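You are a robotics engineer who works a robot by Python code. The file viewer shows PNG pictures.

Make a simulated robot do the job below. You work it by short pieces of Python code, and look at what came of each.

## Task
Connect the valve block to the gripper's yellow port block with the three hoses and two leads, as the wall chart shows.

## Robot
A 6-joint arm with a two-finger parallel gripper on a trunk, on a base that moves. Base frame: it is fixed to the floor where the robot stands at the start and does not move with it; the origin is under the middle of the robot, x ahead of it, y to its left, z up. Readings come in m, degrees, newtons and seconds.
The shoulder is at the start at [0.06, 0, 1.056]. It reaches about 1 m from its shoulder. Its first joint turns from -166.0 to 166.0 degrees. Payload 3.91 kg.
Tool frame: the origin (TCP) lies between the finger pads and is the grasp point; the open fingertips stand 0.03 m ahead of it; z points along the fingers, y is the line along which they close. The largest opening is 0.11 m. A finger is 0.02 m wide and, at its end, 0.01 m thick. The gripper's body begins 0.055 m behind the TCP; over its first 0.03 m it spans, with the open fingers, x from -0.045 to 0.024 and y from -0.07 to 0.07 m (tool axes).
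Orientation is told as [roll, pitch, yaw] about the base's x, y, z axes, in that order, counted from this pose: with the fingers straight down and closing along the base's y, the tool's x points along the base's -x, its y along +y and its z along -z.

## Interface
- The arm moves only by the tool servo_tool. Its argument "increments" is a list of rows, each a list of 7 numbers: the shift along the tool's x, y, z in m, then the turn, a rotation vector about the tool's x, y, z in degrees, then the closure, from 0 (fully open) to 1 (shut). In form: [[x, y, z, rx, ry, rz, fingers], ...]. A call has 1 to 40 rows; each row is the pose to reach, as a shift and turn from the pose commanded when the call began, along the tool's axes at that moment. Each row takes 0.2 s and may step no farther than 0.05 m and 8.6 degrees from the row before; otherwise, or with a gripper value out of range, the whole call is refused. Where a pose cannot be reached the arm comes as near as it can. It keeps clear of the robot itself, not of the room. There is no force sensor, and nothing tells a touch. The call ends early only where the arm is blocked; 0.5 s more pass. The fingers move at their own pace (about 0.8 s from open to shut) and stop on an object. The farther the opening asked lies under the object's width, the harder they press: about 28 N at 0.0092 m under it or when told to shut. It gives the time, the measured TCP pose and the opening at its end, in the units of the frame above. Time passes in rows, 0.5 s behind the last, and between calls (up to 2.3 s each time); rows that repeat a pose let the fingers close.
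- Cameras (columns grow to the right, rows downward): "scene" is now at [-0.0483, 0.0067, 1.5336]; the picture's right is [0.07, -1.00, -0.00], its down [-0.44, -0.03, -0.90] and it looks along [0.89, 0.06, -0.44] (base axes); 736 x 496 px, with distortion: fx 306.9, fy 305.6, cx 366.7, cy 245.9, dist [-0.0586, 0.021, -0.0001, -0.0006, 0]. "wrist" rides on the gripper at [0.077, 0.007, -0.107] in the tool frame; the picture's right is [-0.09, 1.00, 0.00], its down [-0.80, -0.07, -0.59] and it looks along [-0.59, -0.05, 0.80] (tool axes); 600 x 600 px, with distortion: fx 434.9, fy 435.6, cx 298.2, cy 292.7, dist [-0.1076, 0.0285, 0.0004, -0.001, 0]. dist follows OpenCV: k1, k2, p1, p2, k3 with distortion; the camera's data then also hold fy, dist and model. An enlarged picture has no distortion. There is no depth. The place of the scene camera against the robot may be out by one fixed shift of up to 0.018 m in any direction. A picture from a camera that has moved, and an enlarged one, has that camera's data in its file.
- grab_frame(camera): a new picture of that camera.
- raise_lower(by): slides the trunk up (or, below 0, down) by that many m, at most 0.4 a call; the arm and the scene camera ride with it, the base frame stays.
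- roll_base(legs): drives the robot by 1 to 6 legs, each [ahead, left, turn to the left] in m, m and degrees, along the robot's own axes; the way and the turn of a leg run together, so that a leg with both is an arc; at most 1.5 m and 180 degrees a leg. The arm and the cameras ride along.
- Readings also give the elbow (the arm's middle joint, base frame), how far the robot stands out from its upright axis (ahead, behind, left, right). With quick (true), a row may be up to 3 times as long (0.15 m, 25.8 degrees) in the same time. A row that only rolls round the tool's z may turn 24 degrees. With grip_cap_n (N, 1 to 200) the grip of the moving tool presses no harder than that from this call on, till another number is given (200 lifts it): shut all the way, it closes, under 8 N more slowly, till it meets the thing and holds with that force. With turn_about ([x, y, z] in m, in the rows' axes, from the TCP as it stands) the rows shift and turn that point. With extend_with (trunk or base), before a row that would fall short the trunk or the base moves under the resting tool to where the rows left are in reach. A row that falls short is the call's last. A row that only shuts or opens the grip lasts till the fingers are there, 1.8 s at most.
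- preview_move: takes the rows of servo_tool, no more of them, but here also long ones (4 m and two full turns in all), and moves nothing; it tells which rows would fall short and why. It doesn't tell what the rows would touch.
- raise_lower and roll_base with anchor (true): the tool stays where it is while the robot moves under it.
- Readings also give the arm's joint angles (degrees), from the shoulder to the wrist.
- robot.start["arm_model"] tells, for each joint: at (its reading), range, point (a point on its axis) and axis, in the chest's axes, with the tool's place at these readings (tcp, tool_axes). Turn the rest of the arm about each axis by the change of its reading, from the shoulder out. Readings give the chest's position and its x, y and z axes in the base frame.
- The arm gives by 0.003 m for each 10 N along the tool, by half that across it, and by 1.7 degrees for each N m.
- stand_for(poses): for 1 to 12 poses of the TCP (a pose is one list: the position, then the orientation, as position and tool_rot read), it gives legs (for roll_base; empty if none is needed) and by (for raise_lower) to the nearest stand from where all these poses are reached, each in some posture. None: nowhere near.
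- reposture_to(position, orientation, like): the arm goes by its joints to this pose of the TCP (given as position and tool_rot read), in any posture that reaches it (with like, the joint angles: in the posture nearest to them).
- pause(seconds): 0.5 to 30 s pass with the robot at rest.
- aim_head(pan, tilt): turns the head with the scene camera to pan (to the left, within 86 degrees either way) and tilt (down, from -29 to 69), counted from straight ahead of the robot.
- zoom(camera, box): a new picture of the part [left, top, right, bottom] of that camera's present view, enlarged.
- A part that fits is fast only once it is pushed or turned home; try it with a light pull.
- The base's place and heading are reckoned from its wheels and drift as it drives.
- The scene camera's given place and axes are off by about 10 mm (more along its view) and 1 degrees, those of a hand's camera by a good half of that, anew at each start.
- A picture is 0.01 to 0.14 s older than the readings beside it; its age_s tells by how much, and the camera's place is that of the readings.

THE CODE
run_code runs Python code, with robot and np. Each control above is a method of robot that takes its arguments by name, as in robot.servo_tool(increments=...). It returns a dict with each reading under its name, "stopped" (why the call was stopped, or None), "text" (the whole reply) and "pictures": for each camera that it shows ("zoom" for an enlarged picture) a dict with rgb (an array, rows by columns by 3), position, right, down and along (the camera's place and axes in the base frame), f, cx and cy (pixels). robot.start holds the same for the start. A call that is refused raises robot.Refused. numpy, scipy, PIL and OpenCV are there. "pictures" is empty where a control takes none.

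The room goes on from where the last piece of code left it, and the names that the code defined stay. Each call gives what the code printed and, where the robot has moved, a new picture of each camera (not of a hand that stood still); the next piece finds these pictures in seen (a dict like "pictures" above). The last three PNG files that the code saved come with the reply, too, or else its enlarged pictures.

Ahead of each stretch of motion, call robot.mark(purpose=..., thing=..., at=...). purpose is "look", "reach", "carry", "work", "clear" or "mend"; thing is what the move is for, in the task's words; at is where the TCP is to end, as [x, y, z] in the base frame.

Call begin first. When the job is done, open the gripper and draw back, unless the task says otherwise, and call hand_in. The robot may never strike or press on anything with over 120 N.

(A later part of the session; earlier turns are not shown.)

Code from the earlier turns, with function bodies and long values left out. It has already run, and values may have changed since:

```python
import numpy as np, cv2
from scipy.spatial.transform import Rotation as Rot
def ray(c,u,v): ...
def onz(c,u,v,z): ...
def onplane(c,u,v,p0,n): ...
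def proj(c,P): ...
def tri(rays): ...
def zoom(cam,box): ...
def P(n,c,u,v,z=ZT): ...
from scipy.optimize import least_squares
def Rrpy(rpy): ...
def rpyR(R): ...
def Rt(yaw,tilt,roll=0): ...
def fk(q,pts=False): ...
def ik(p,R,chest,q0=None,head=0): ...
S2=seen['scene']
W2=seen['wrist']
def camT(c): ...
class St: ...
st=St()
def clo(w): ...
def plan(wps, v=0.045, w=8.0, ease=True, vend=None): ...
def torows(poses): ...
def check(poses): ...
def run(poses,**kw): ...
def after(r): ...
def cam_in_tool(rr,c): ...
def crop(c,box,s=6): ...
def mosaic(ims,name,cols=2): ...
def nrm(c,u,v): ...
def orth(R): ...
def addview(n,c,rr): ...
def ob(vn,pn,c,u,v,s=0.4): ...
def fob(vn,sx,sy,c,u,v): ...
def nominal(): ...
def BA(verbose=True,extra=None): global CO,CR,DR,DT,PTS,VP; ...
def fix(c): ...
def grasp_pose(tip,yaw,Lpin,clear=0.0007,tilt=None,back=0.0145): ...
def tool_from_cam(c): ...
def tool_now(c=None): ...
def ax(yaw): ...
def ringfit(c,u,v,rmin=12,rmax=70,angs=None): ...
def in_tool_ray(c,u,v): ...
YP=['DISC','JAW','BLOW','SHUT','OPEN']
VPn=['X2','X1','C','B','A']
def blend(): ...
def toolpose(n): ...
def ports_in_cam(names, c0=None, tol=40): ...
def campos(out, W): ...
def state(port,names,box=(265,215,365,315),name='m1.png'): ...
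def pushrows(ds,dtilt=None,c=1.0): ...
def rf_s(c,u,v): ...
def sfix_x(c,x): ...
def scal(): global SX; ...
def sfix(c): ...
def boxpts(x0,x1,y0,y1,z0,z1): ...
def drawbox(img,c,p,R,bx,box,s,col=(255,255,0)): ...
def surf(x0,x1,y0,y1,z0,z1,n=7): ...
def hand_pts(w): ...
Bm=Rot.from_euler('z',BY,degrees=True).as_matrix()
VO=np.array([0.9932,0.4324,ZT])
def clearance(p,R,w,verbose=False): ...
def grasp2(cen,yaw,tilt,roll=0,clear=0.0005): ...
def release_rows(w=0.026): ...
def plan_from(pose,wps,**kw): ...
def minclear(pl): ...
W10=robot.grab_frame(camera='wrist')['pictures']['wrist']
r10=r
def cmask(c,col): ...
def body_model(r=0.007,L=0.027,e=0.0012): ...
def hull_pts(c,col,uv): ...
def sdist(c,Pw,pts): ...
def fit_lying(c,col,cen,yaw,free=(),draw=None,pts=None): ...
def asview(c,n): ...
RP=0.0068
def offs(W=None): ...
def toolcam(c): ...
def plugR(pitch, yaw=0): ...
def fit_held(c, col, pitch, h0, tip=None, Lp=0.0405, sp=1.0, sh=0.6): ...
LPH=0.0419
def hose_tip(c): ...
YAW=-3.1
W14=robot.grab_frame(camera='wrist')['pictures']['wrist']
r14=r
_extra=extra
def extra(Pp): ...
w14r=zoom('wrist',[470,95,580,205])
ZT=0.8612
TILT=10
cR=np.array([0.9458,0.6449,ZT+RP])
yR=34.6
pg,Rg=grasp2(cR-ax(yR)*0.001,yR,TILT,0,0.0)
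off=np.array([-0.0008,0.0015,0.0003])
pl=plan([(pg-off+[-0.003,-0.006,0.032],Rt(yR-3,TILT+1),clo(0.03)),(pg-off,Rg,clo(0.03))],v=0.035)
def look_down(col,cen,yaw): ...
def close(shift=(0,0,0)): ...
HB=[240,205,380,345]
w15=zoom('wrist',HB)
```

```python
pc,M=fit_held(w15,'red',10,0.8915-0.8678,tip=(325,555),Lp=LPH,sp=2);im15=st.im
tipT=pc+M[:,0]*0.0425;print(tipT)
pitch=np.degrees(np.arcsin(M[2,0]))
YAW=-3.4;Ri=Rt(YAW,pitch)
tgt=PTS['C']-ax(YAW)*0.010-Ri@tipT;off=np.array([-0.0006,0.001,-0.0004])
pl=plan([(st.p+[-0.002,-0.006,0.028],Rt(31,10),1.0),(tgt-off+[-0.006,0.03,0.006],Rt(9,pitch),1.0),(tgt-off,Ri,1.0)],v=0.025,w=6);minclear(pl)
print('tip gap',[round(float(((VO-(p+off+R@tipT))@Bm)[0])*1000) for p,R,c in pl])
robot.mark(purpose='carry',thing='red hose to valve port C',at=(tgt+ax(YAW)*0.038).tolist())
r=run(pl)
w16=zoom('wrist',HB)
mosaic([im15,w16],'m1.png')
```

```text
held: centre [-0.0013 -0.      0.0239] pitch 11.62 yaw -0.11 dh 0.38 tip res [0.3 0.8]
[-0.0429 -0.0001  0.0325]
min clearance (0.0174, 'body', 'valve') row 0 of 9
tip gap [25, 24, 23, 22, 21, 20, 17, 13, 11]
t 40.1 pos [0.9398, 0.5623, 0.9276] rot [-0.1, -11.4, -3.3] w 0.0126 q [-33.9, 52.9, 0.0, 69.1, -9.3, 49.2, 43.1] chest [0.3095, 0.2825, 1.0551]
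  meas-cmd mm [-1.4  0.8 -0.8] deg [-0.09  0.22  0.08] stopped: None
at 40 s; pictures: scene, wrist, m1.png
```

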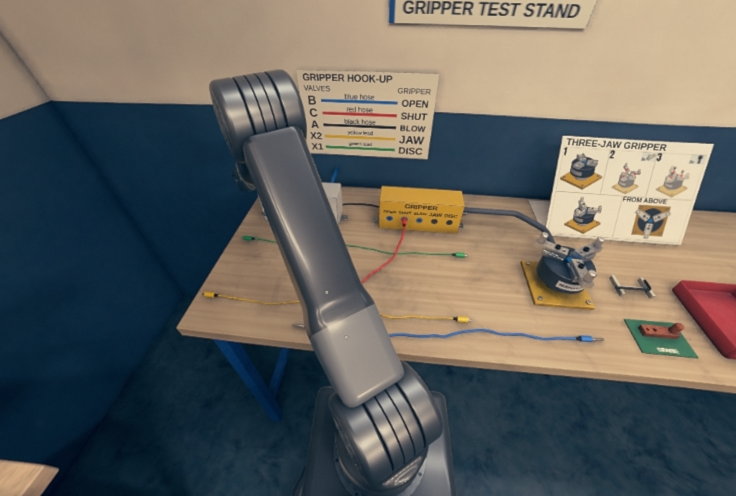

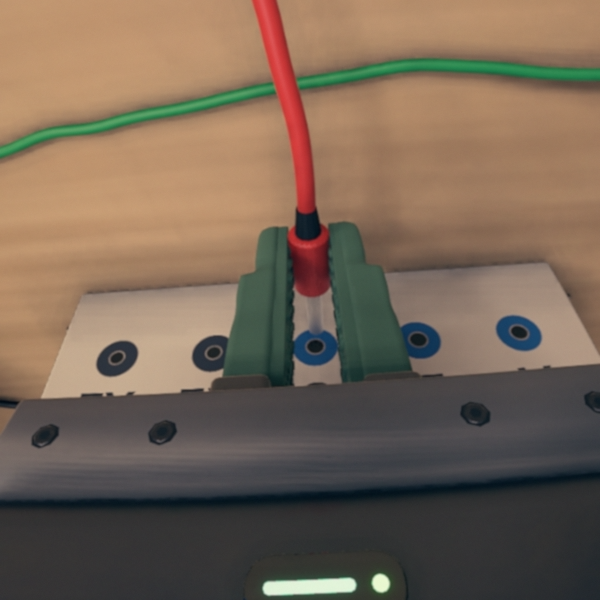

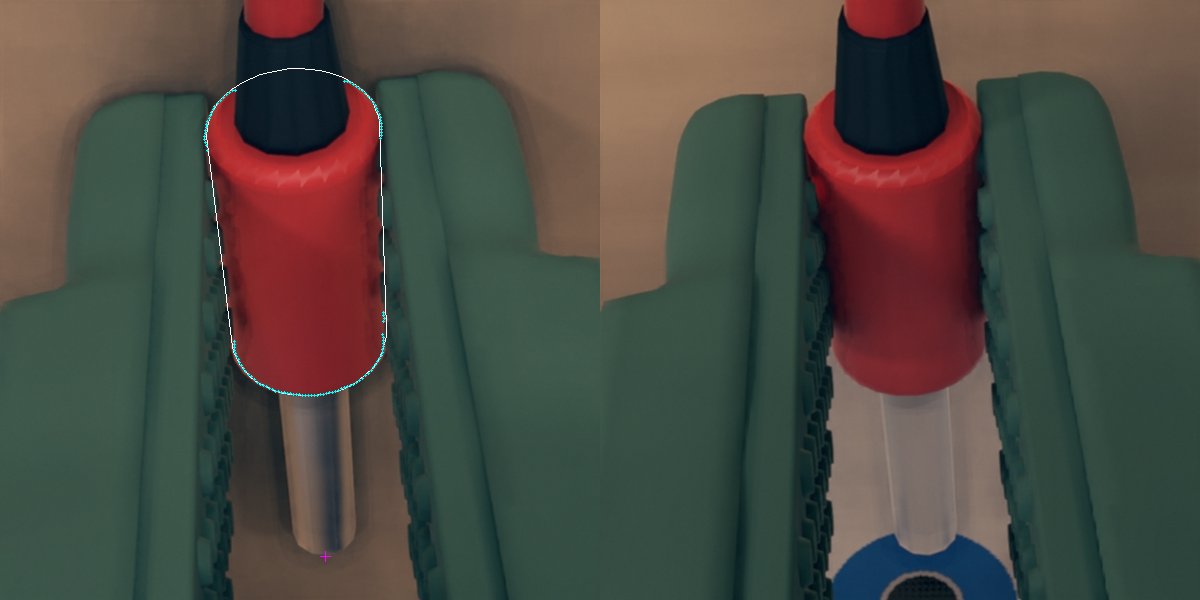

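```python
e=state('C',['X2','X1','C','B','A'],box=HB);print([o[0] for o in st.out])
addview('W16',st.W,r)
for n,z,m in st.out: ob('W16',n,z,*m,.2)
blend();s=BA(False,extra);o0,Rc0=nominal()
e=state('C',['X2','X1','C','B','A'],box=HB);print(PTS['C'],PTS['SHUT'],CO)
pc,M=fit_held(st.z,'red',11.3,0.8915-0.8678,tip=(325,555),Lp=LPH,sp=2);print(pc+M[:,0]*0.0425,tipT)
```

```text
n 5 port-tip mm [10.53 -0.74  0.07]  seen-cmd mm [-1.11  1.66 -0.31] rpy [ -0.11 -11.42  -3.26]
['X2', 'X1', 'C', 'B', 'A']
n 5 port-tip mm [ 9.97 -0.78  0.72]  seen-cmd mm [-1.41  1.29 -0.49] rpy [ -0.11 -11.42  -3.27]
[0.9982 0.5586 0.9053] [0.9787 0.2244 0.9053] [ 0.0811  0.0014 -0.1073]
held: centre [-0.0014 -0.0001  0.0239] pitch 11.39 yaw -0.02 dh 0.49 tip res [0.1 0.2]
[-0.0431 -0.0001  0.0323] [-0.0429 -0.0001  0.0325]
at 40 s; pictures: m1.png
```

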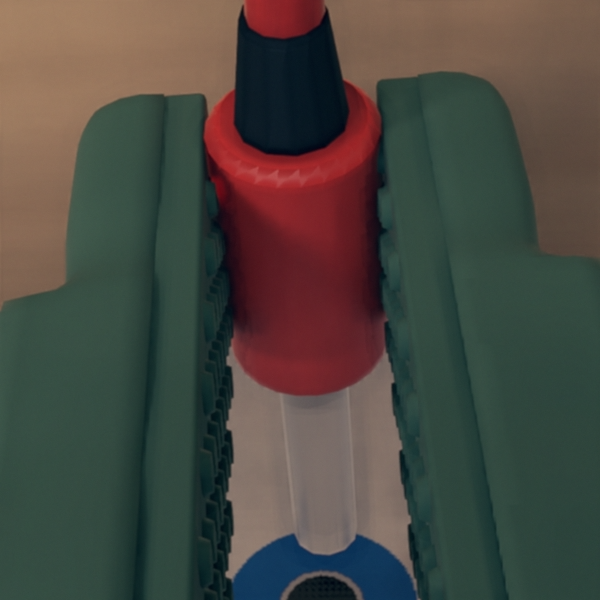

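```python
tipT=pc+M[:,0]*0.0425
def enter(e,depth,n=4):
    B=Rot.from_euler('z',YAW,degrees=True).as_matrix();p0=st.p.copy();tot=e[0]+depth;rows=[]
    for i in range(1,n+1):
        f=i/n;g=min(1,f*2);rows.append((p0+B@np.array([tot*(1-(1-f)**1.3),e[1]*g,e[2]*g])/1000,st.R,1.0))
    return run(rows)
robot.mark(purpose='work',thing='red hose into valve port C',at=(st.p+ax(YAW)*0.038).tolist())
r=enter([10.1,-0.76,0.35],4.0)
e=state('C',['X2','X1','B','A'],box=HB)
```

```text
t 41.2 pos [0.9548, 0.5615, 0.9295] rot [-0.2, -11.4, -3.3] w 0.0126 q [-33.1, 54.2, 0.0, 66.3, -9.0, 50.6, 41.8] chest [0.3095, 0.2824, 1.0551]
  meas-cmd mm [-0.5  1.6  0.7] deg [-0.18  0.23  0.06] stopped: None
n 4 port-tip mm [-4.4   0.07  0.1 ]  seen-cmd mm [-1.24  1.3  -0.36] rpy [ -0.19 -11.43  -3.32]
at 41 s; pictures: scene, wrist, m1.png
```

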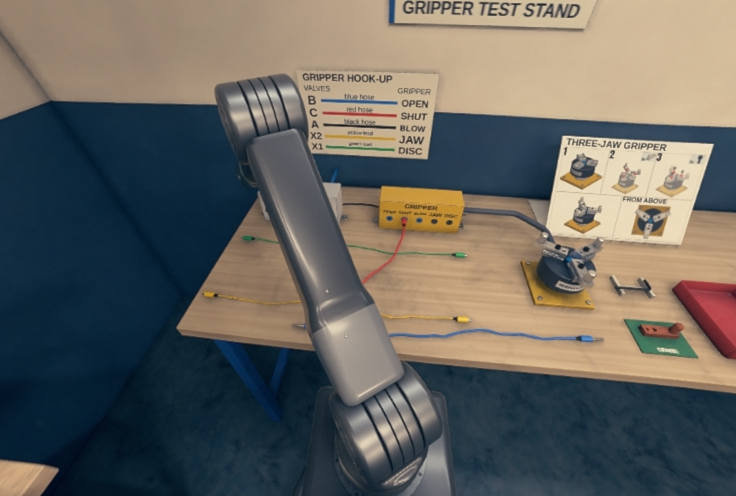

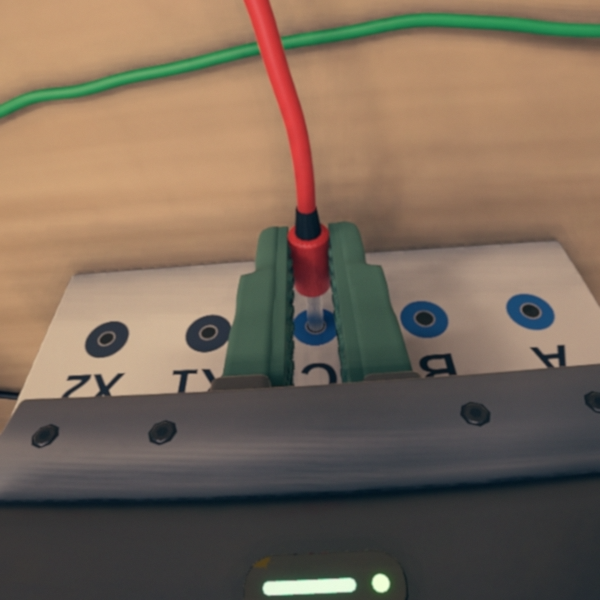

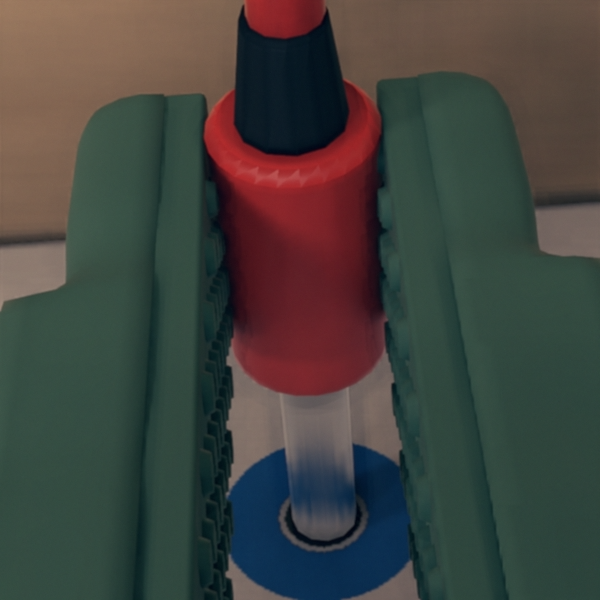

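```python
r=run(pushrows([0.005,0.011,0.017,0.022,0.026,0.029,0.0315,0.032],[0,0,0.4,0.7,0.8,0.9,0.9,0.9]))
e=state('C',['X2','X1','B','A'],box=HB)
```

```text
t 42.9 pos [0.98, 0.5589, 0.9282] rot [-0.3, -11.8, -3.4] w 0.0126 q [-31.7, 56.9, 0.0, 60.8, -8.6, 53.1, 40.0] chest [0.3063, 0.2834, 1.056]
  meas-cmd mm [-7.2  0.9 -0.6] deg [-0.25  0.73 -0.06] stopped: None
n 4 port-tip mm [-30.28   0.04  -0.07]  seen-cmd mm [-7.5   1.43 -0.48] rpy [ -0.28 -11.77  -3.37]
at 43 s; pictures: scene, wrist, m1.png
```

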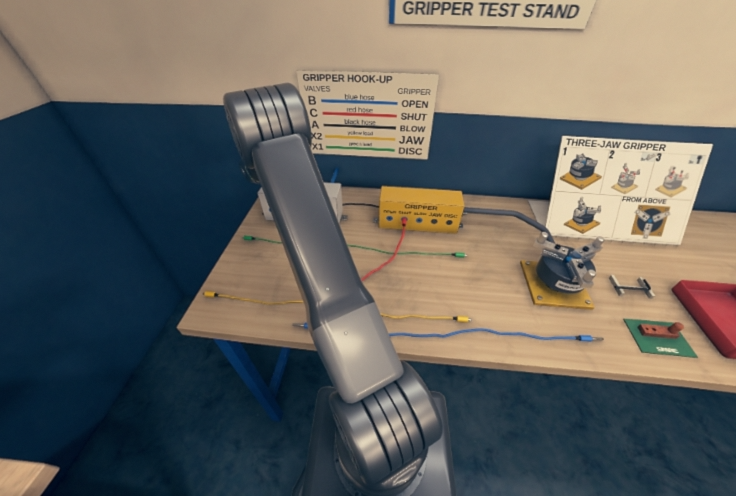

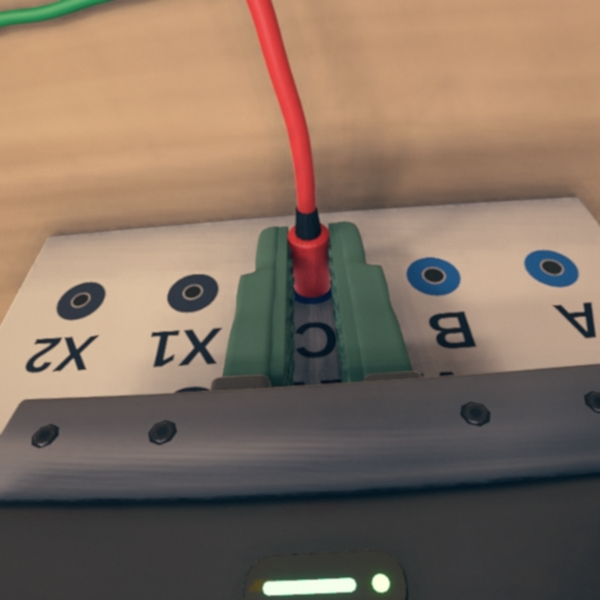

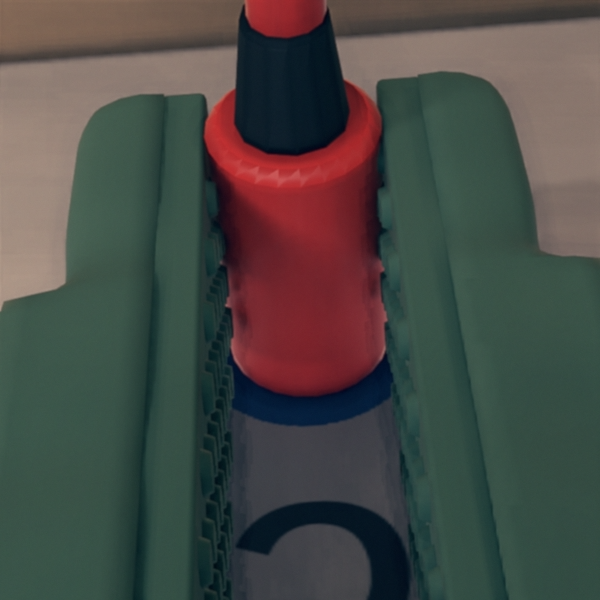

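```python
r=run(pushrows([-0.004,-0.007,-0.009],[-0.5,-0.8,-1.0]))
e=state('C',['X2','X1','B','A'],box=HB);zz=st.z
sg=zoom('scene',[340,200,500,340])
c=sfix(sg);mosaic([zz,sg],'m1.png')
sg2=zoom('scene',[430,230,490,280]);cG,yG=fit_lying(sfix(sg2),'green',[0.870,0.064],-93)
```

```text
t 43.7 pos [0.9799, 0.559, 0.9281] rot [-0.3, -11.8, -3.4] w 0.0126 q [-31.9, 56.5, 0.0, 61.4, -8.9, 52.8, 40.4] chest [0.3107, 0.2828, 1.0562]
  meas-cmd mm [ 1.7  0.5 -0.7] deg [-0.31 -0.26 -0.06] stopped: None
n 4 port-tip mm [-30.26   0.06  -0.11]  seen-cmd mm [ 1.45  1.46 -0.5 ] rpy [ -0.39 -11.84  -3.36]
green centre [0.8698 0.0638 0.868 ] yaw -93.96  rms 1.93 77
at 44 s; pictures: scene, wrist, m1.png
```

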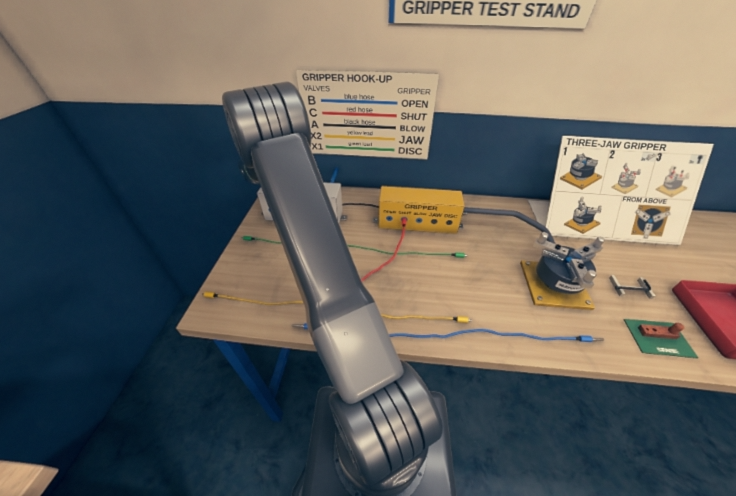

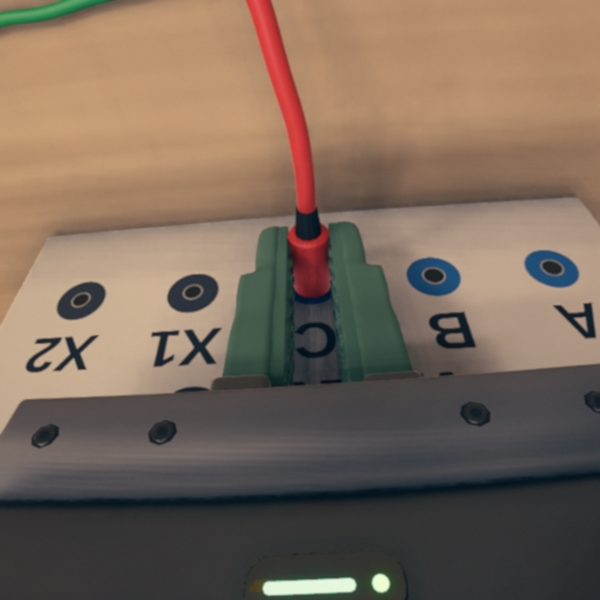

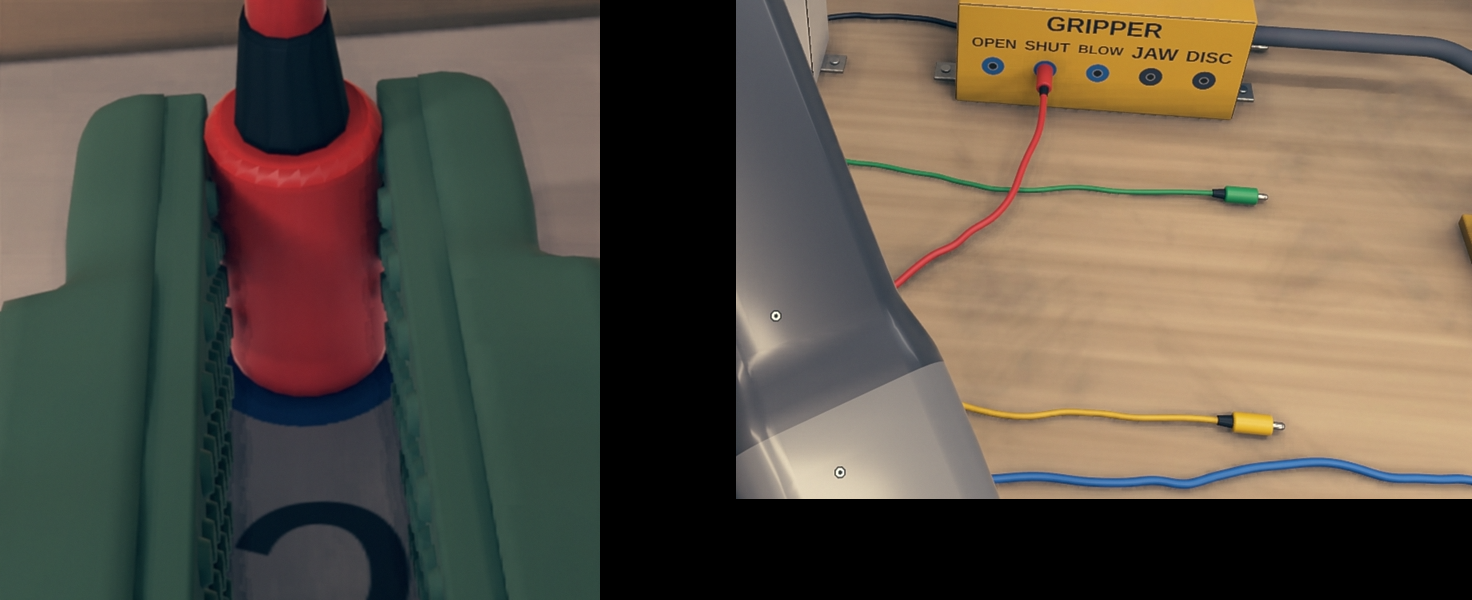

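```python
ZT=0.8608
def leave(w=0.026,h=0.05):
    rel=release_rows(w);up=rel[-1][0]+np.array([0,0,h])-ax(YAW)*0.018
    return rel,up
rel,up=leave()
pg,Rg=grasp2(cG-ax(yG)*0.001,yG,TILT,0,0.0);off=np.array([-0.0008,0.0012,0.0])
stop=pg-off+[0,0,0.004]
robot.mark(purpose='clear',thing='red hose in C',at=up.tolist())
r=run(rel+plan_from(rel[-1],[(up,st.R,clo(0.026))],ease=False,v=0.03))
Wc=robot.grab_frame(camera='wrist')['pictures']['wrist']
pl=plan([(np.array([0.88,0.33,1.0]),Rt(-45,10),clo(0.03)),(stop+[0,0.012,0.045],Rt(yG+4,10),clo(0.032)),(stop,Rg,clo(0.032))]);minclear(pl);check(pl)
robot.mark(purpose='reach',thing='green lead, right plug',at=pg.tolist())
r=run(pl)
t=look_down('green',cG,yG);mosaic([Wc,st.im],'m1.png')
```

```text
t 45.1 pos [0.9613, 0.5622, 0.9786] rot [0.2, -11.2, -3.5] w 0.0269 q [-32.7, 51.2, 0.0, 62.7, -7.9, 57.1, 40.2] chest [0.3094, 0.2817, 1.0558]
  meas-cmd mm [-1.   2.7 -0.2] deg [ 0.21  0.31 -0.06] stopped: None
min clearance (0.0304, 'fing', 'valve') row 0 of 14
q min [-31.5  35.4  66.8 -13.9  45.5  43.4   0. ] max [13.1 49.8 89.4 -8.5 55.8 90.8  0. ]
every row is in reach
t 49.0 pos [0.8732, 0.0675, 0.8974] rot [-0.1, -9.8, -93.9] w 0.0315 q [12.9, 49.5, 0.0, 83.8, -13.5, 46.0, 90.5] chest [0.3095, 0.2802, 1.0566]
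  meas-cmd mm [ 2.3 -0.4  1.3] deg [0.21 0.08 0.04] stopped: None
green centre [0.87   0.0642 0.8661] yaw -93.77 {'r': 0.0068, 'L': 0.026} rms 3.39 103
cam [0.8717 0.0687 0.8975] avg [0.8725 0.0681 0.8974] plug in tool [ 0.0007 -0.0013  0.0317] yaw err -0.01 tip corner over bench mm 5.37
at 49 s; pictures: scene, wrist, m1.png
```

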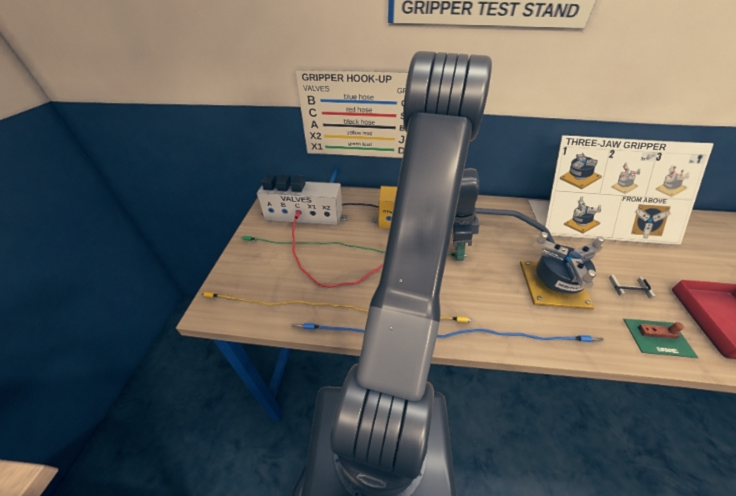

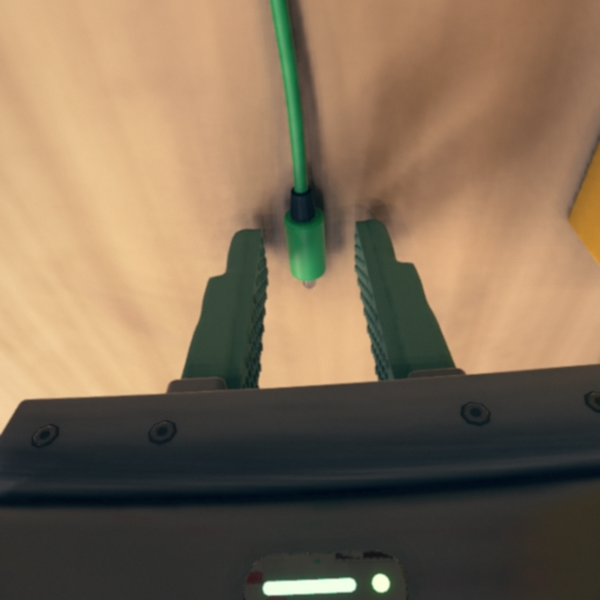

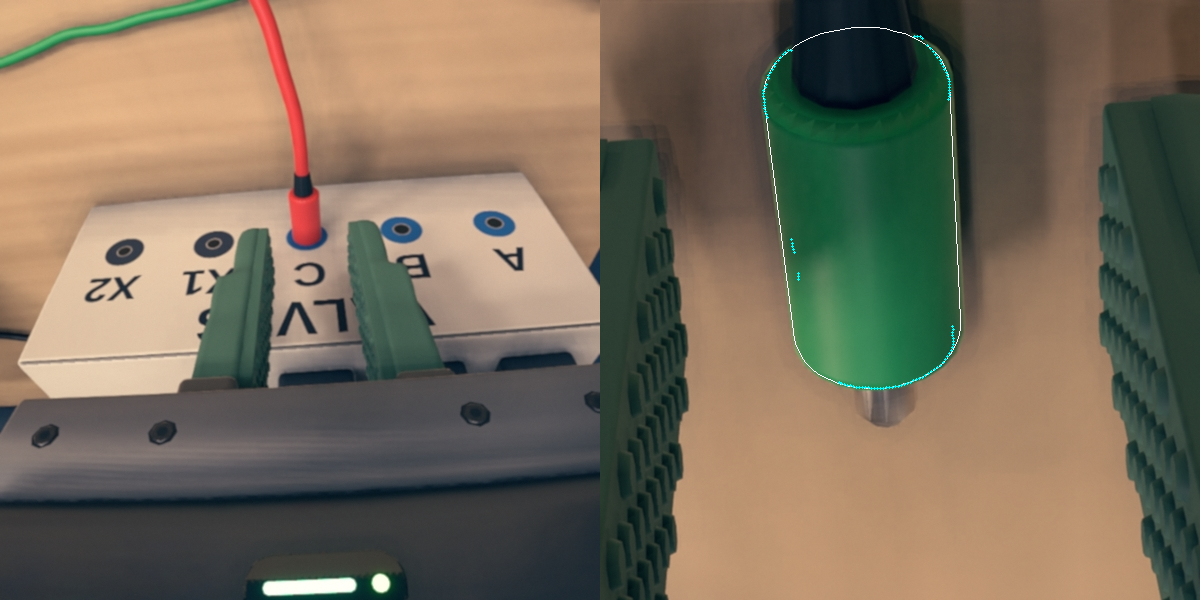

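```python
_cm=cmask
GM={'loose':True}
def cmask(c,col):
    if col!='green': return _cm(c,col)
    f=cv2.GaussianBlur(c['rgb'],(0,0),1.0).astype(float)+1;R_,G_,B_=f[...,0],f[...,1],f[...,2]
    m=((G_/R_>1.08)&(G_/B_>1.15)&(G_>35)) if GM['loose'] else ((G_-np.maximum(R_,B_)>22)&(G_/B_>1.3))
    return cv2.morphologyEx(m.astype(np.uint8),cv2.MORPH_OPEN,np.ones((3,3),np.uint8))
t=look_down('green',cG,yG);im=st.im
def descend_close(t,want=(-0.001,0,0.0238)):
    d=st.R@(t-np.array(want));print('shift mm',d*1000)
    p=st.p+d;return run([(st.p+d*0.7,st.R,st.c),(p,st.R,clo(0.024)),(p,st.R,1.0),(p,st.R,1.0),(p,st.R,1.0)])
w=zoom('wrist',[250,190,375,315]);fit_lying(fix(w),'green',cG,yG,free=('r','L'));mosaic([im,st.im],'m1.png')
```

```text
green centre [0.8704 0.0671 0.8695] yaw -94.01 {'r': 0.0068, 'L': 0.026} rms 1.5 229
cam [0.8717 0.0687 0.8975] avg [0.8725 0.0681 0.8974] plug in tool [ 0.0031 -0.0012  0.0279] yaw err -0.26 tip corner over bench mm 5.37
green centre [0.8702 0.0655 0.8676] yaw -93.71 {'r': np.float64(0.007000929289854037), 'L': np.float64(0.025893175866202548)} rms 0.99 228
at 49 s; pictures: m1.png
```

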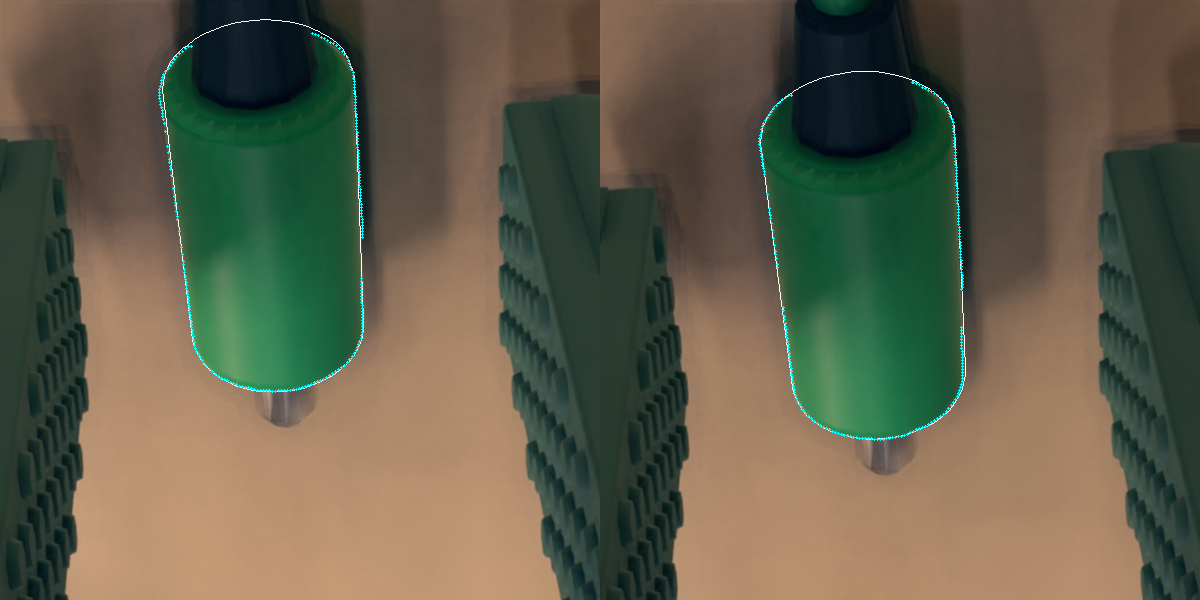

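```python
cG,yG=fit_lying(fix(w),'green',cG,yG);pm,Rm=tool_now();t=Rm.T@(cG-pm);print(t)
s=least_squares(lambda x:[proj(fix(w),cG+ax(yG)*x[0]+[0,0,0.002])[0,1]-475],[0.02]);LPL=s.x[0];print('lead tip',LPL)
r=descend_close(t)
w17=zoom('wrist',HB);mosaic([w17],'m1.png');pm,Rm=tool_now();print(pm)
```

```text
green centre [0.8703 0.0654 0.8676] yaw -94.29  rms 2.63 228
[ 0.0017 -0.0012  0.03  ]
lead tip 0.02128645240025957
shift mm [-1.0511  1.6136 -6.5812]
t 50.5 pos [0.8704, 0.0699, 0.8904] rot [0.0, -9.8, -93.9] w 0.0128 q [12.8, 49.9, 0.0, 84.6, -13.8, 44.8, 91.0] chest [0.3095, 0.2802, 1.0566]
  meas-cmd mm [0.5 0.4 0.9] deg [ 0.2  -0.01  0.06] stopped: None
[0.8702 0.0722 0.891 ]
at 51 s; pictures: scene, wrist, m1.png
```

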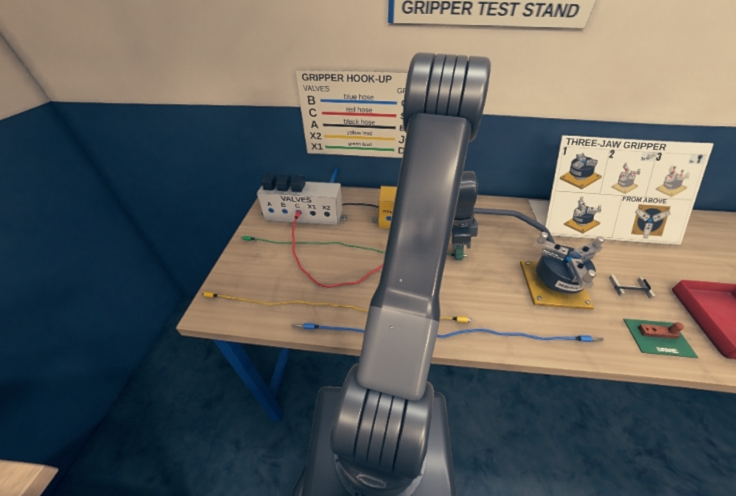

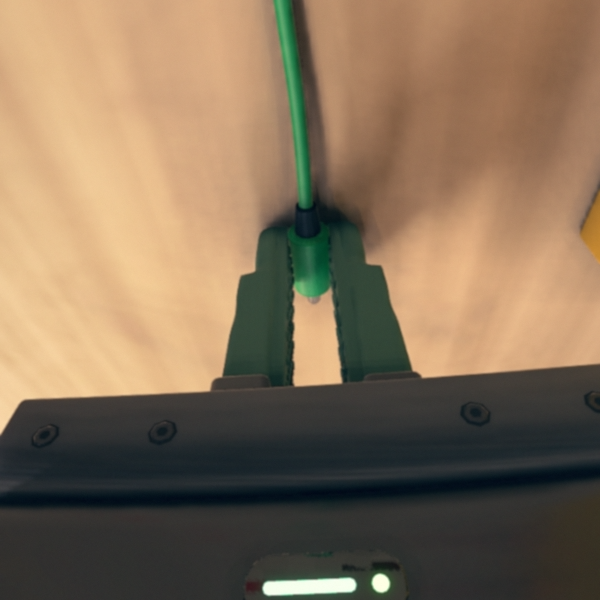

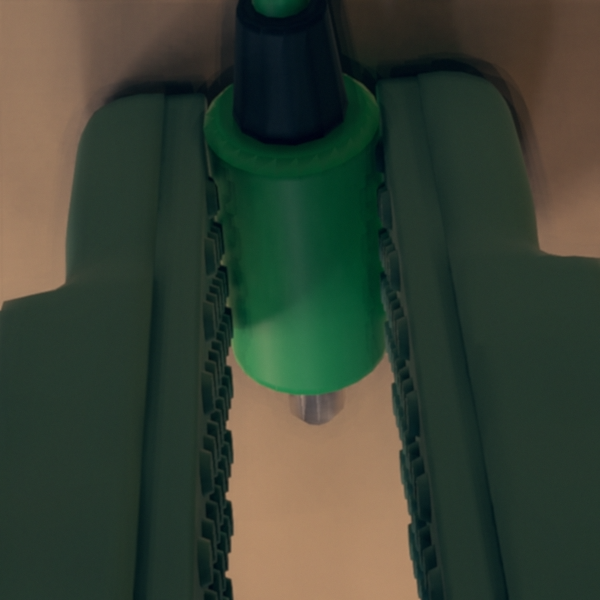

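```python
print('jaw pin top',tri([ray(fix(W2),274,367),ray(sfix(S2),545,235)]))
tg=np.array([0.875,-0.045,1.115])
pl=plan([(st.p+[0,-0.012,0.05],Rg,1.0),(tg,Rt(-85,10),1.0)],v=0.035);check(pl)
robot.mark(purpose='carry',thing='green lead, drawn out from under the red hose',at=tg.tolist())
r=run(pl)
sa=zoom('scene',[235,180,415,300]);w18=zoom('wrist',HB);mosaic([sa,w18],'m1.png')
```

```text
jaw pin top (array([ 0.8162, -0.1136,  1.003 ]), [0.0010737621484499214, 0.0010737621484497464])
q min [ 13.1  38.7  61.8 -13.6  46.5  63.3   0. ] max [24.  48.7 84.1 -9.  74.6 90.4  0. ]
every row is in reach
t 52.8 pos [0.8742, -0.0426, 1.1137] rot [0.0, -10.1, -85.0] w 0.0128 q [23.7, 38.5, 0.0, 62.5, -9.3, 74.3, 63.8] chest [0.3093, 0.2798, 1.0566]
  meas-cmd mm [-0.8  2.4 -1.3] deg [-0.1  -0.01  0.  ] stopped: None
at 53 s; pictures: scene, wrist, m1.png
```

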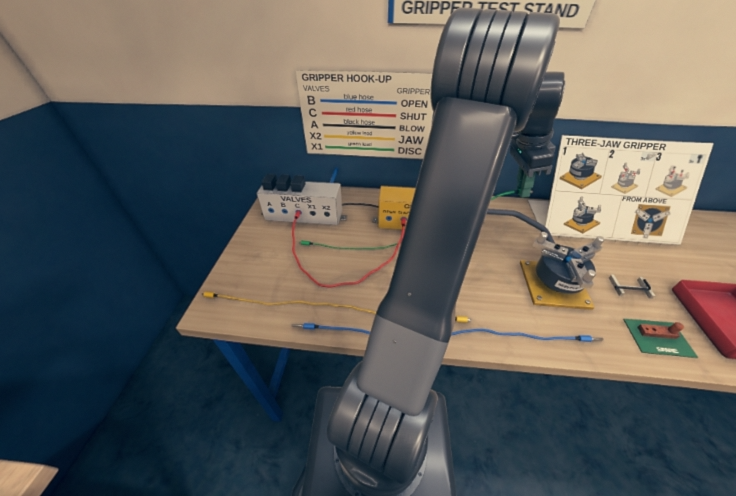

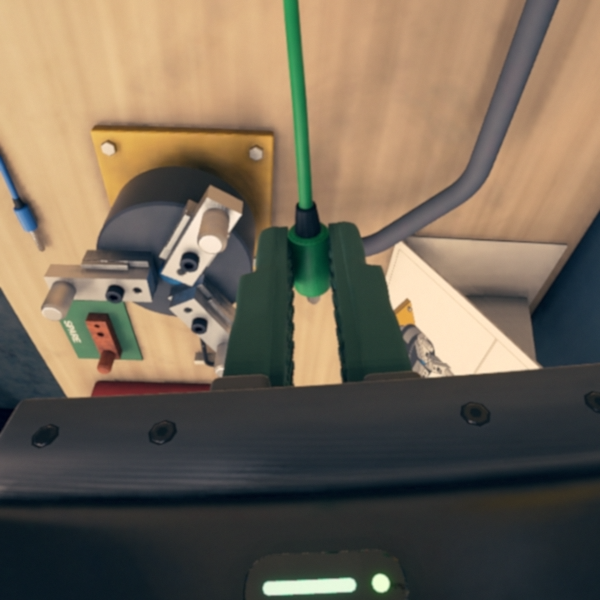

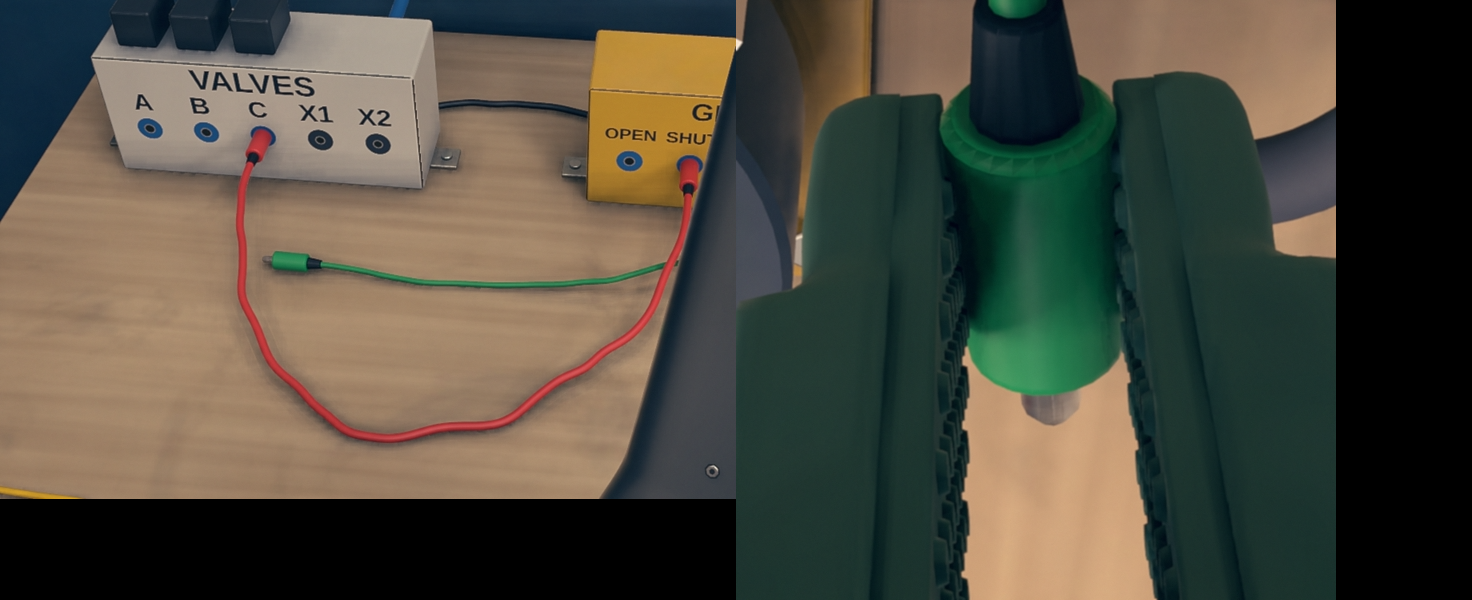

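```python
GM['loose']=False
pc,M=fit_held(w18,'green',9.8,0.8907-0.8676,tip=(315,425),Lp=LPL,sp=0.7);im18=st.im
LL=LPL+0.0006
tipT=pc+M[:,0]*LL;print(tipT)
pitch=np.degrees(np.arcsin(M[2,0]));Ri=Rt(YAW,pitch)
tgt=PTS['DISC']-ax(YAW)*0.010-Ri@tipT;off=np.array([-0.0006,0.001,-0.0002])
pl=plan([(np.array([0.80,-0.03,1.075]),Rt(-38,10),1.0),(np.array([0.85,0.065,0.97]),Rt(-8,10),1.0),(tgt-off,Ri,1.0)],v=0.04);minclear(pl);check(pl)
robot.mark(purpose='carry',thing='green lead to DISC',at=(tgt+ax(YAW)*0.018).tolist())
r=run(pl)
e=state('DISC',['DISC','JAW','BLOW','OPEN'],box=HB);print([o[0] for o in st.out])
mosaic([im18,st.z],'m1.png')
```

```text
held: centre [-0.0011 -0.0001  0.0235] pitch 9.73 yaw 0.06 dh 0.08 tip res [-0.1 -0.1]
[-0.0226 -0.0001  0.0272]
min clearance (0.0215, 'fing', 'yellow') row 13 of 14
q min [ 13.4  30.3  65.   -8.7  43.9 -11.4   0. ] max [28.3 49.1 88.   2.5 72.7 58.6  0. ]
every row is in reach
t 56.3 pos [0.932, 0.0904, 0.9292] rot [-0.1, -10.0, -3.6] w 0.0128 q [13.2, 48.5, 0.0, 75.9, 2.3, 45.8, -10.8] chest [0.3095, 0.2802, 1.0566]
  meas-cmd mm [-2.3  1.9  0.6] deg [-0.11 -0.26 -0.22] stopped: None
n 3 port-tip mm [11.98 -1.04  0.51]  seen-cmd mm [-2.72  2.13 -0.8 ] rpy [-0.11 -9.94 -3.57]
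['DISC', 'JAW', 'BLOW']
at 56 s; pictures: scene, wrist, m1.png
```

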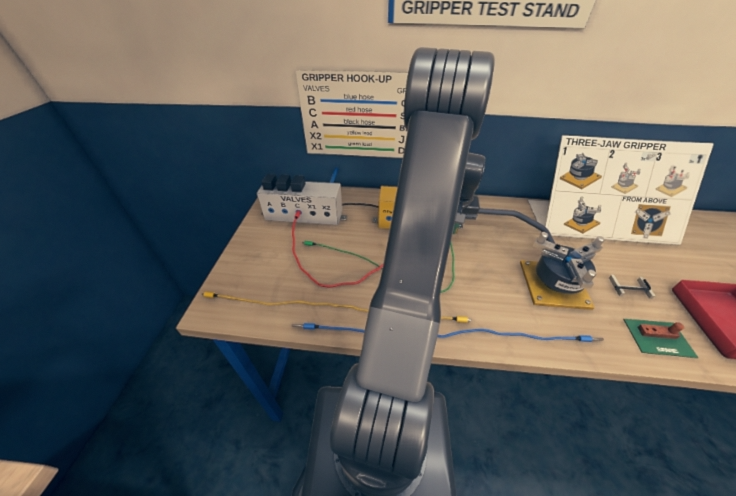

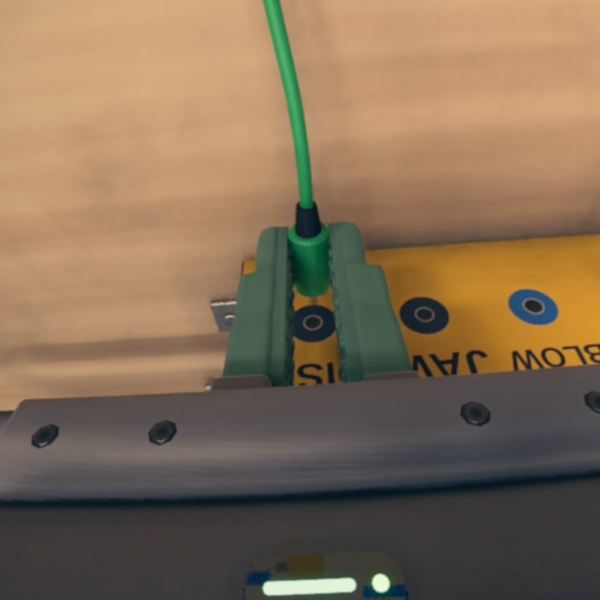

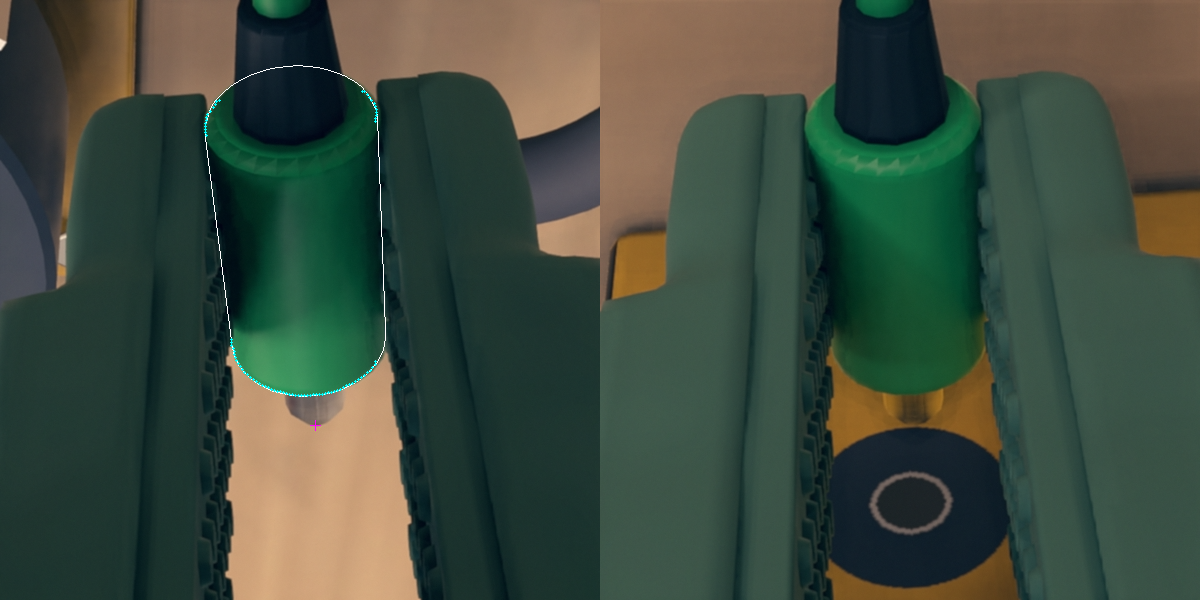

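```python
robot.mark(purpose='work',thing='green lead into DISC',at=(st.p+ax(YAW)*0.021).tolist())
r=enter(e,2.5)
e=state('DISC',['JAW','BLOW','OPEN'],box=HB)
```

```text
t 57.4 pos [0.9457, 0.0891, 0.9292] rot [0.1, -9.6, -3.6] w 0.0128 q [13.1, 50.0, 0.0, 72.7, 2.2, 47.8, -10.5] chest [0.3091, 0.2803, 1.0566]
  meas-cmd mm [-3.   2.5  0.1] deg [ 0.11  0.13 -0.18] stopped: None
n 2 port-tip mm [-2.18  0.13 -0.19]  seen-cmd mm [-2.91  1.9  -0.46] rpy [ 0.13 -9.6  -3.61]
at 57 s; pictures: scene, wrist, m1.png
```

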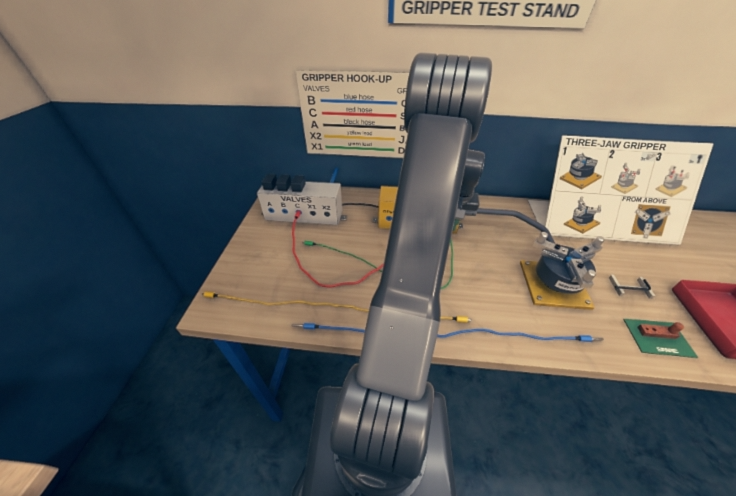

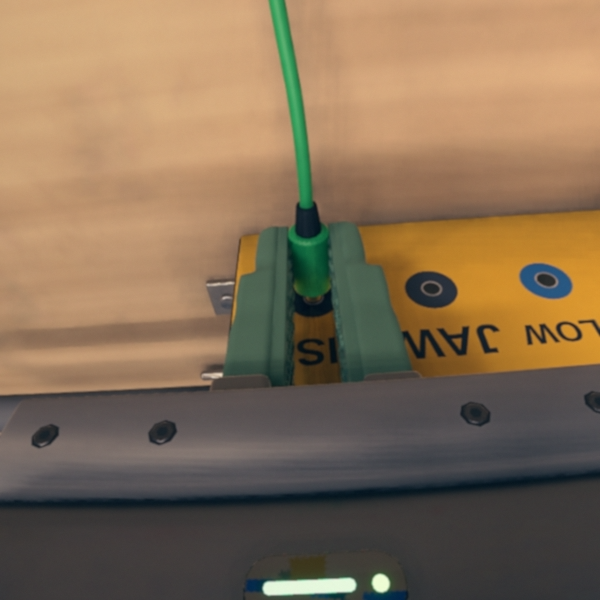

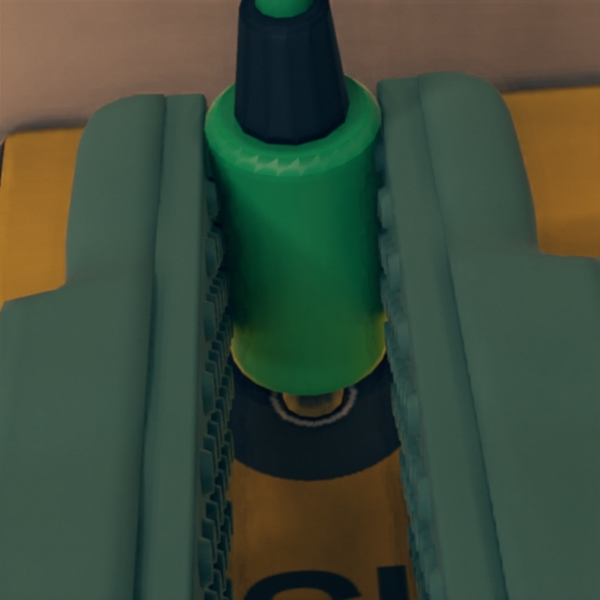

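```python
r=run(pushrows([0.004,0.008,0.011,0.0122],[0.2,0.5,0.7,0.7]))
e=state('DISC',['JAW','BLOW','OPEN'],box=HB)
```

```text
t 58.5 pos [0.9536, 0.0875, 0.9294] rot [0.3, -9.4, -3.5] w 0.0128 q [13.0, 51.0, 0.0, 70.7, 2.2, 49.2, -10.7] chest [0.3067, 0.2808, 1.0552]
  meas-cmd mm [-7.3  1.7  0.3] deg [ 0.36  1.02 -0.05] stopped: None
n 2 port-tip mm [-9.37  0.06 -0.03]  seen-cmd mm [-7.82  1.87 -0.5 ] rpy [ 0.26 -9.34 -3.5 ]
at 58 s; pictures: scene, wrist, m1.png
```

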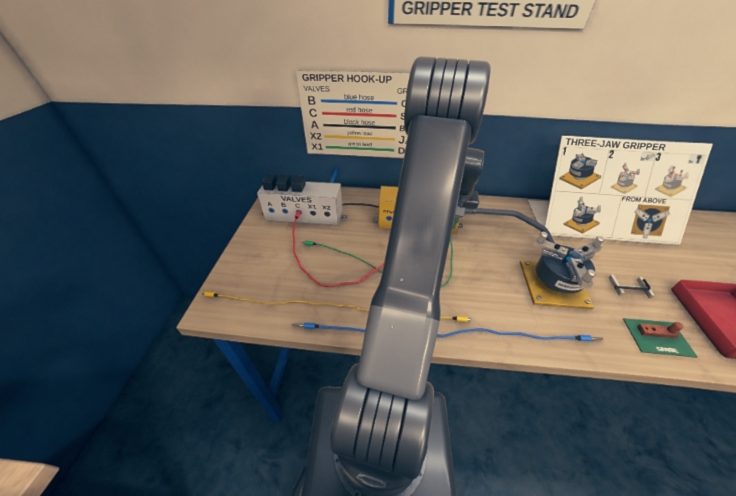

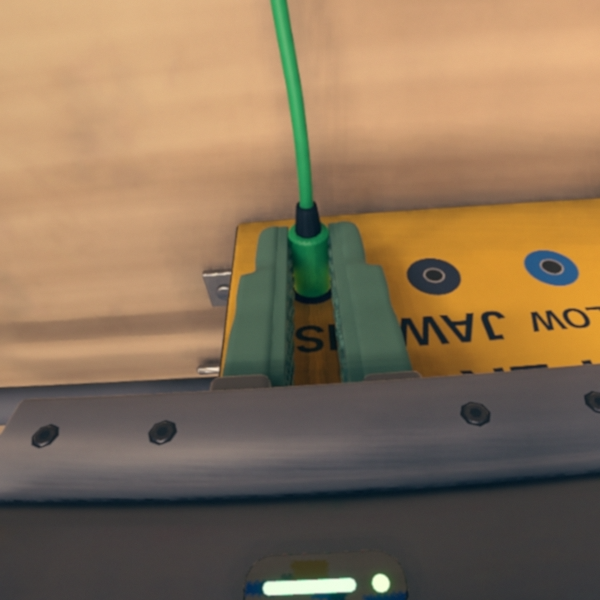

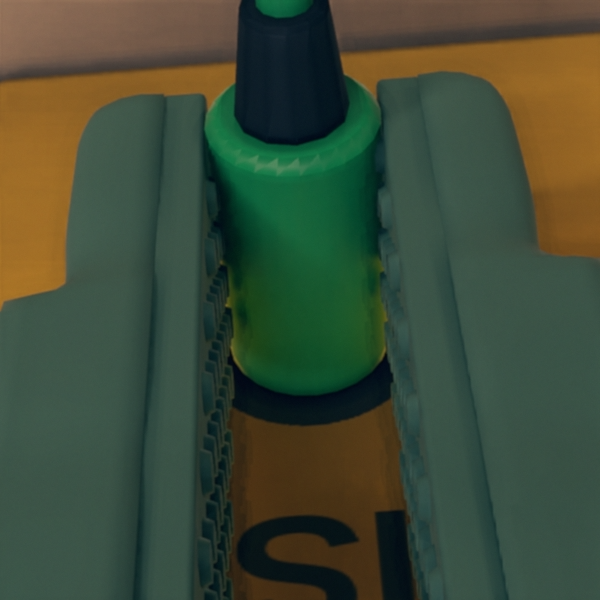

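```python
r=run(pushrows([-0.004,-0.0065,-0.0077],[-0.4,-0.8,-1.0]))
e=state('DISC',['JAW','BLOW','OPEN'],box=HB);zz=st.z
sg2=zoom('scene',[280,220,340,270]);GM['loose']=True;cG,yG=fit_lying(sfix(sg2),'green',[0.90,0.505],80)
mosaic([zz,st.im],'m1.png')
```

```text
t 59.2 pos [0.9536, 0.0876, 0.9294] rot [0.0, -9.4, -3.3] w 0.0128 q [13.0, 50.6, 0.0, 71.3, 2.0, 48.6, -10.6] chest [0.3101, 0.2815, 1.0559]
  meas-cmd mm [0.4 1.3 0.3] deg [0.   0.03 0.1 ] stopped: None
n 2 port-tip mm [-9.37  0.06 -0.07]  seen-cmd mm [-0.14  1.91 -0.47] rpy [-0.03 -9.39 -3.3 ]
green centre [0.8965 0.5083 0.8676] yaw 81.55  rms 1.08 74
at 59 s; pictures: scene, wrist, m1.png
```

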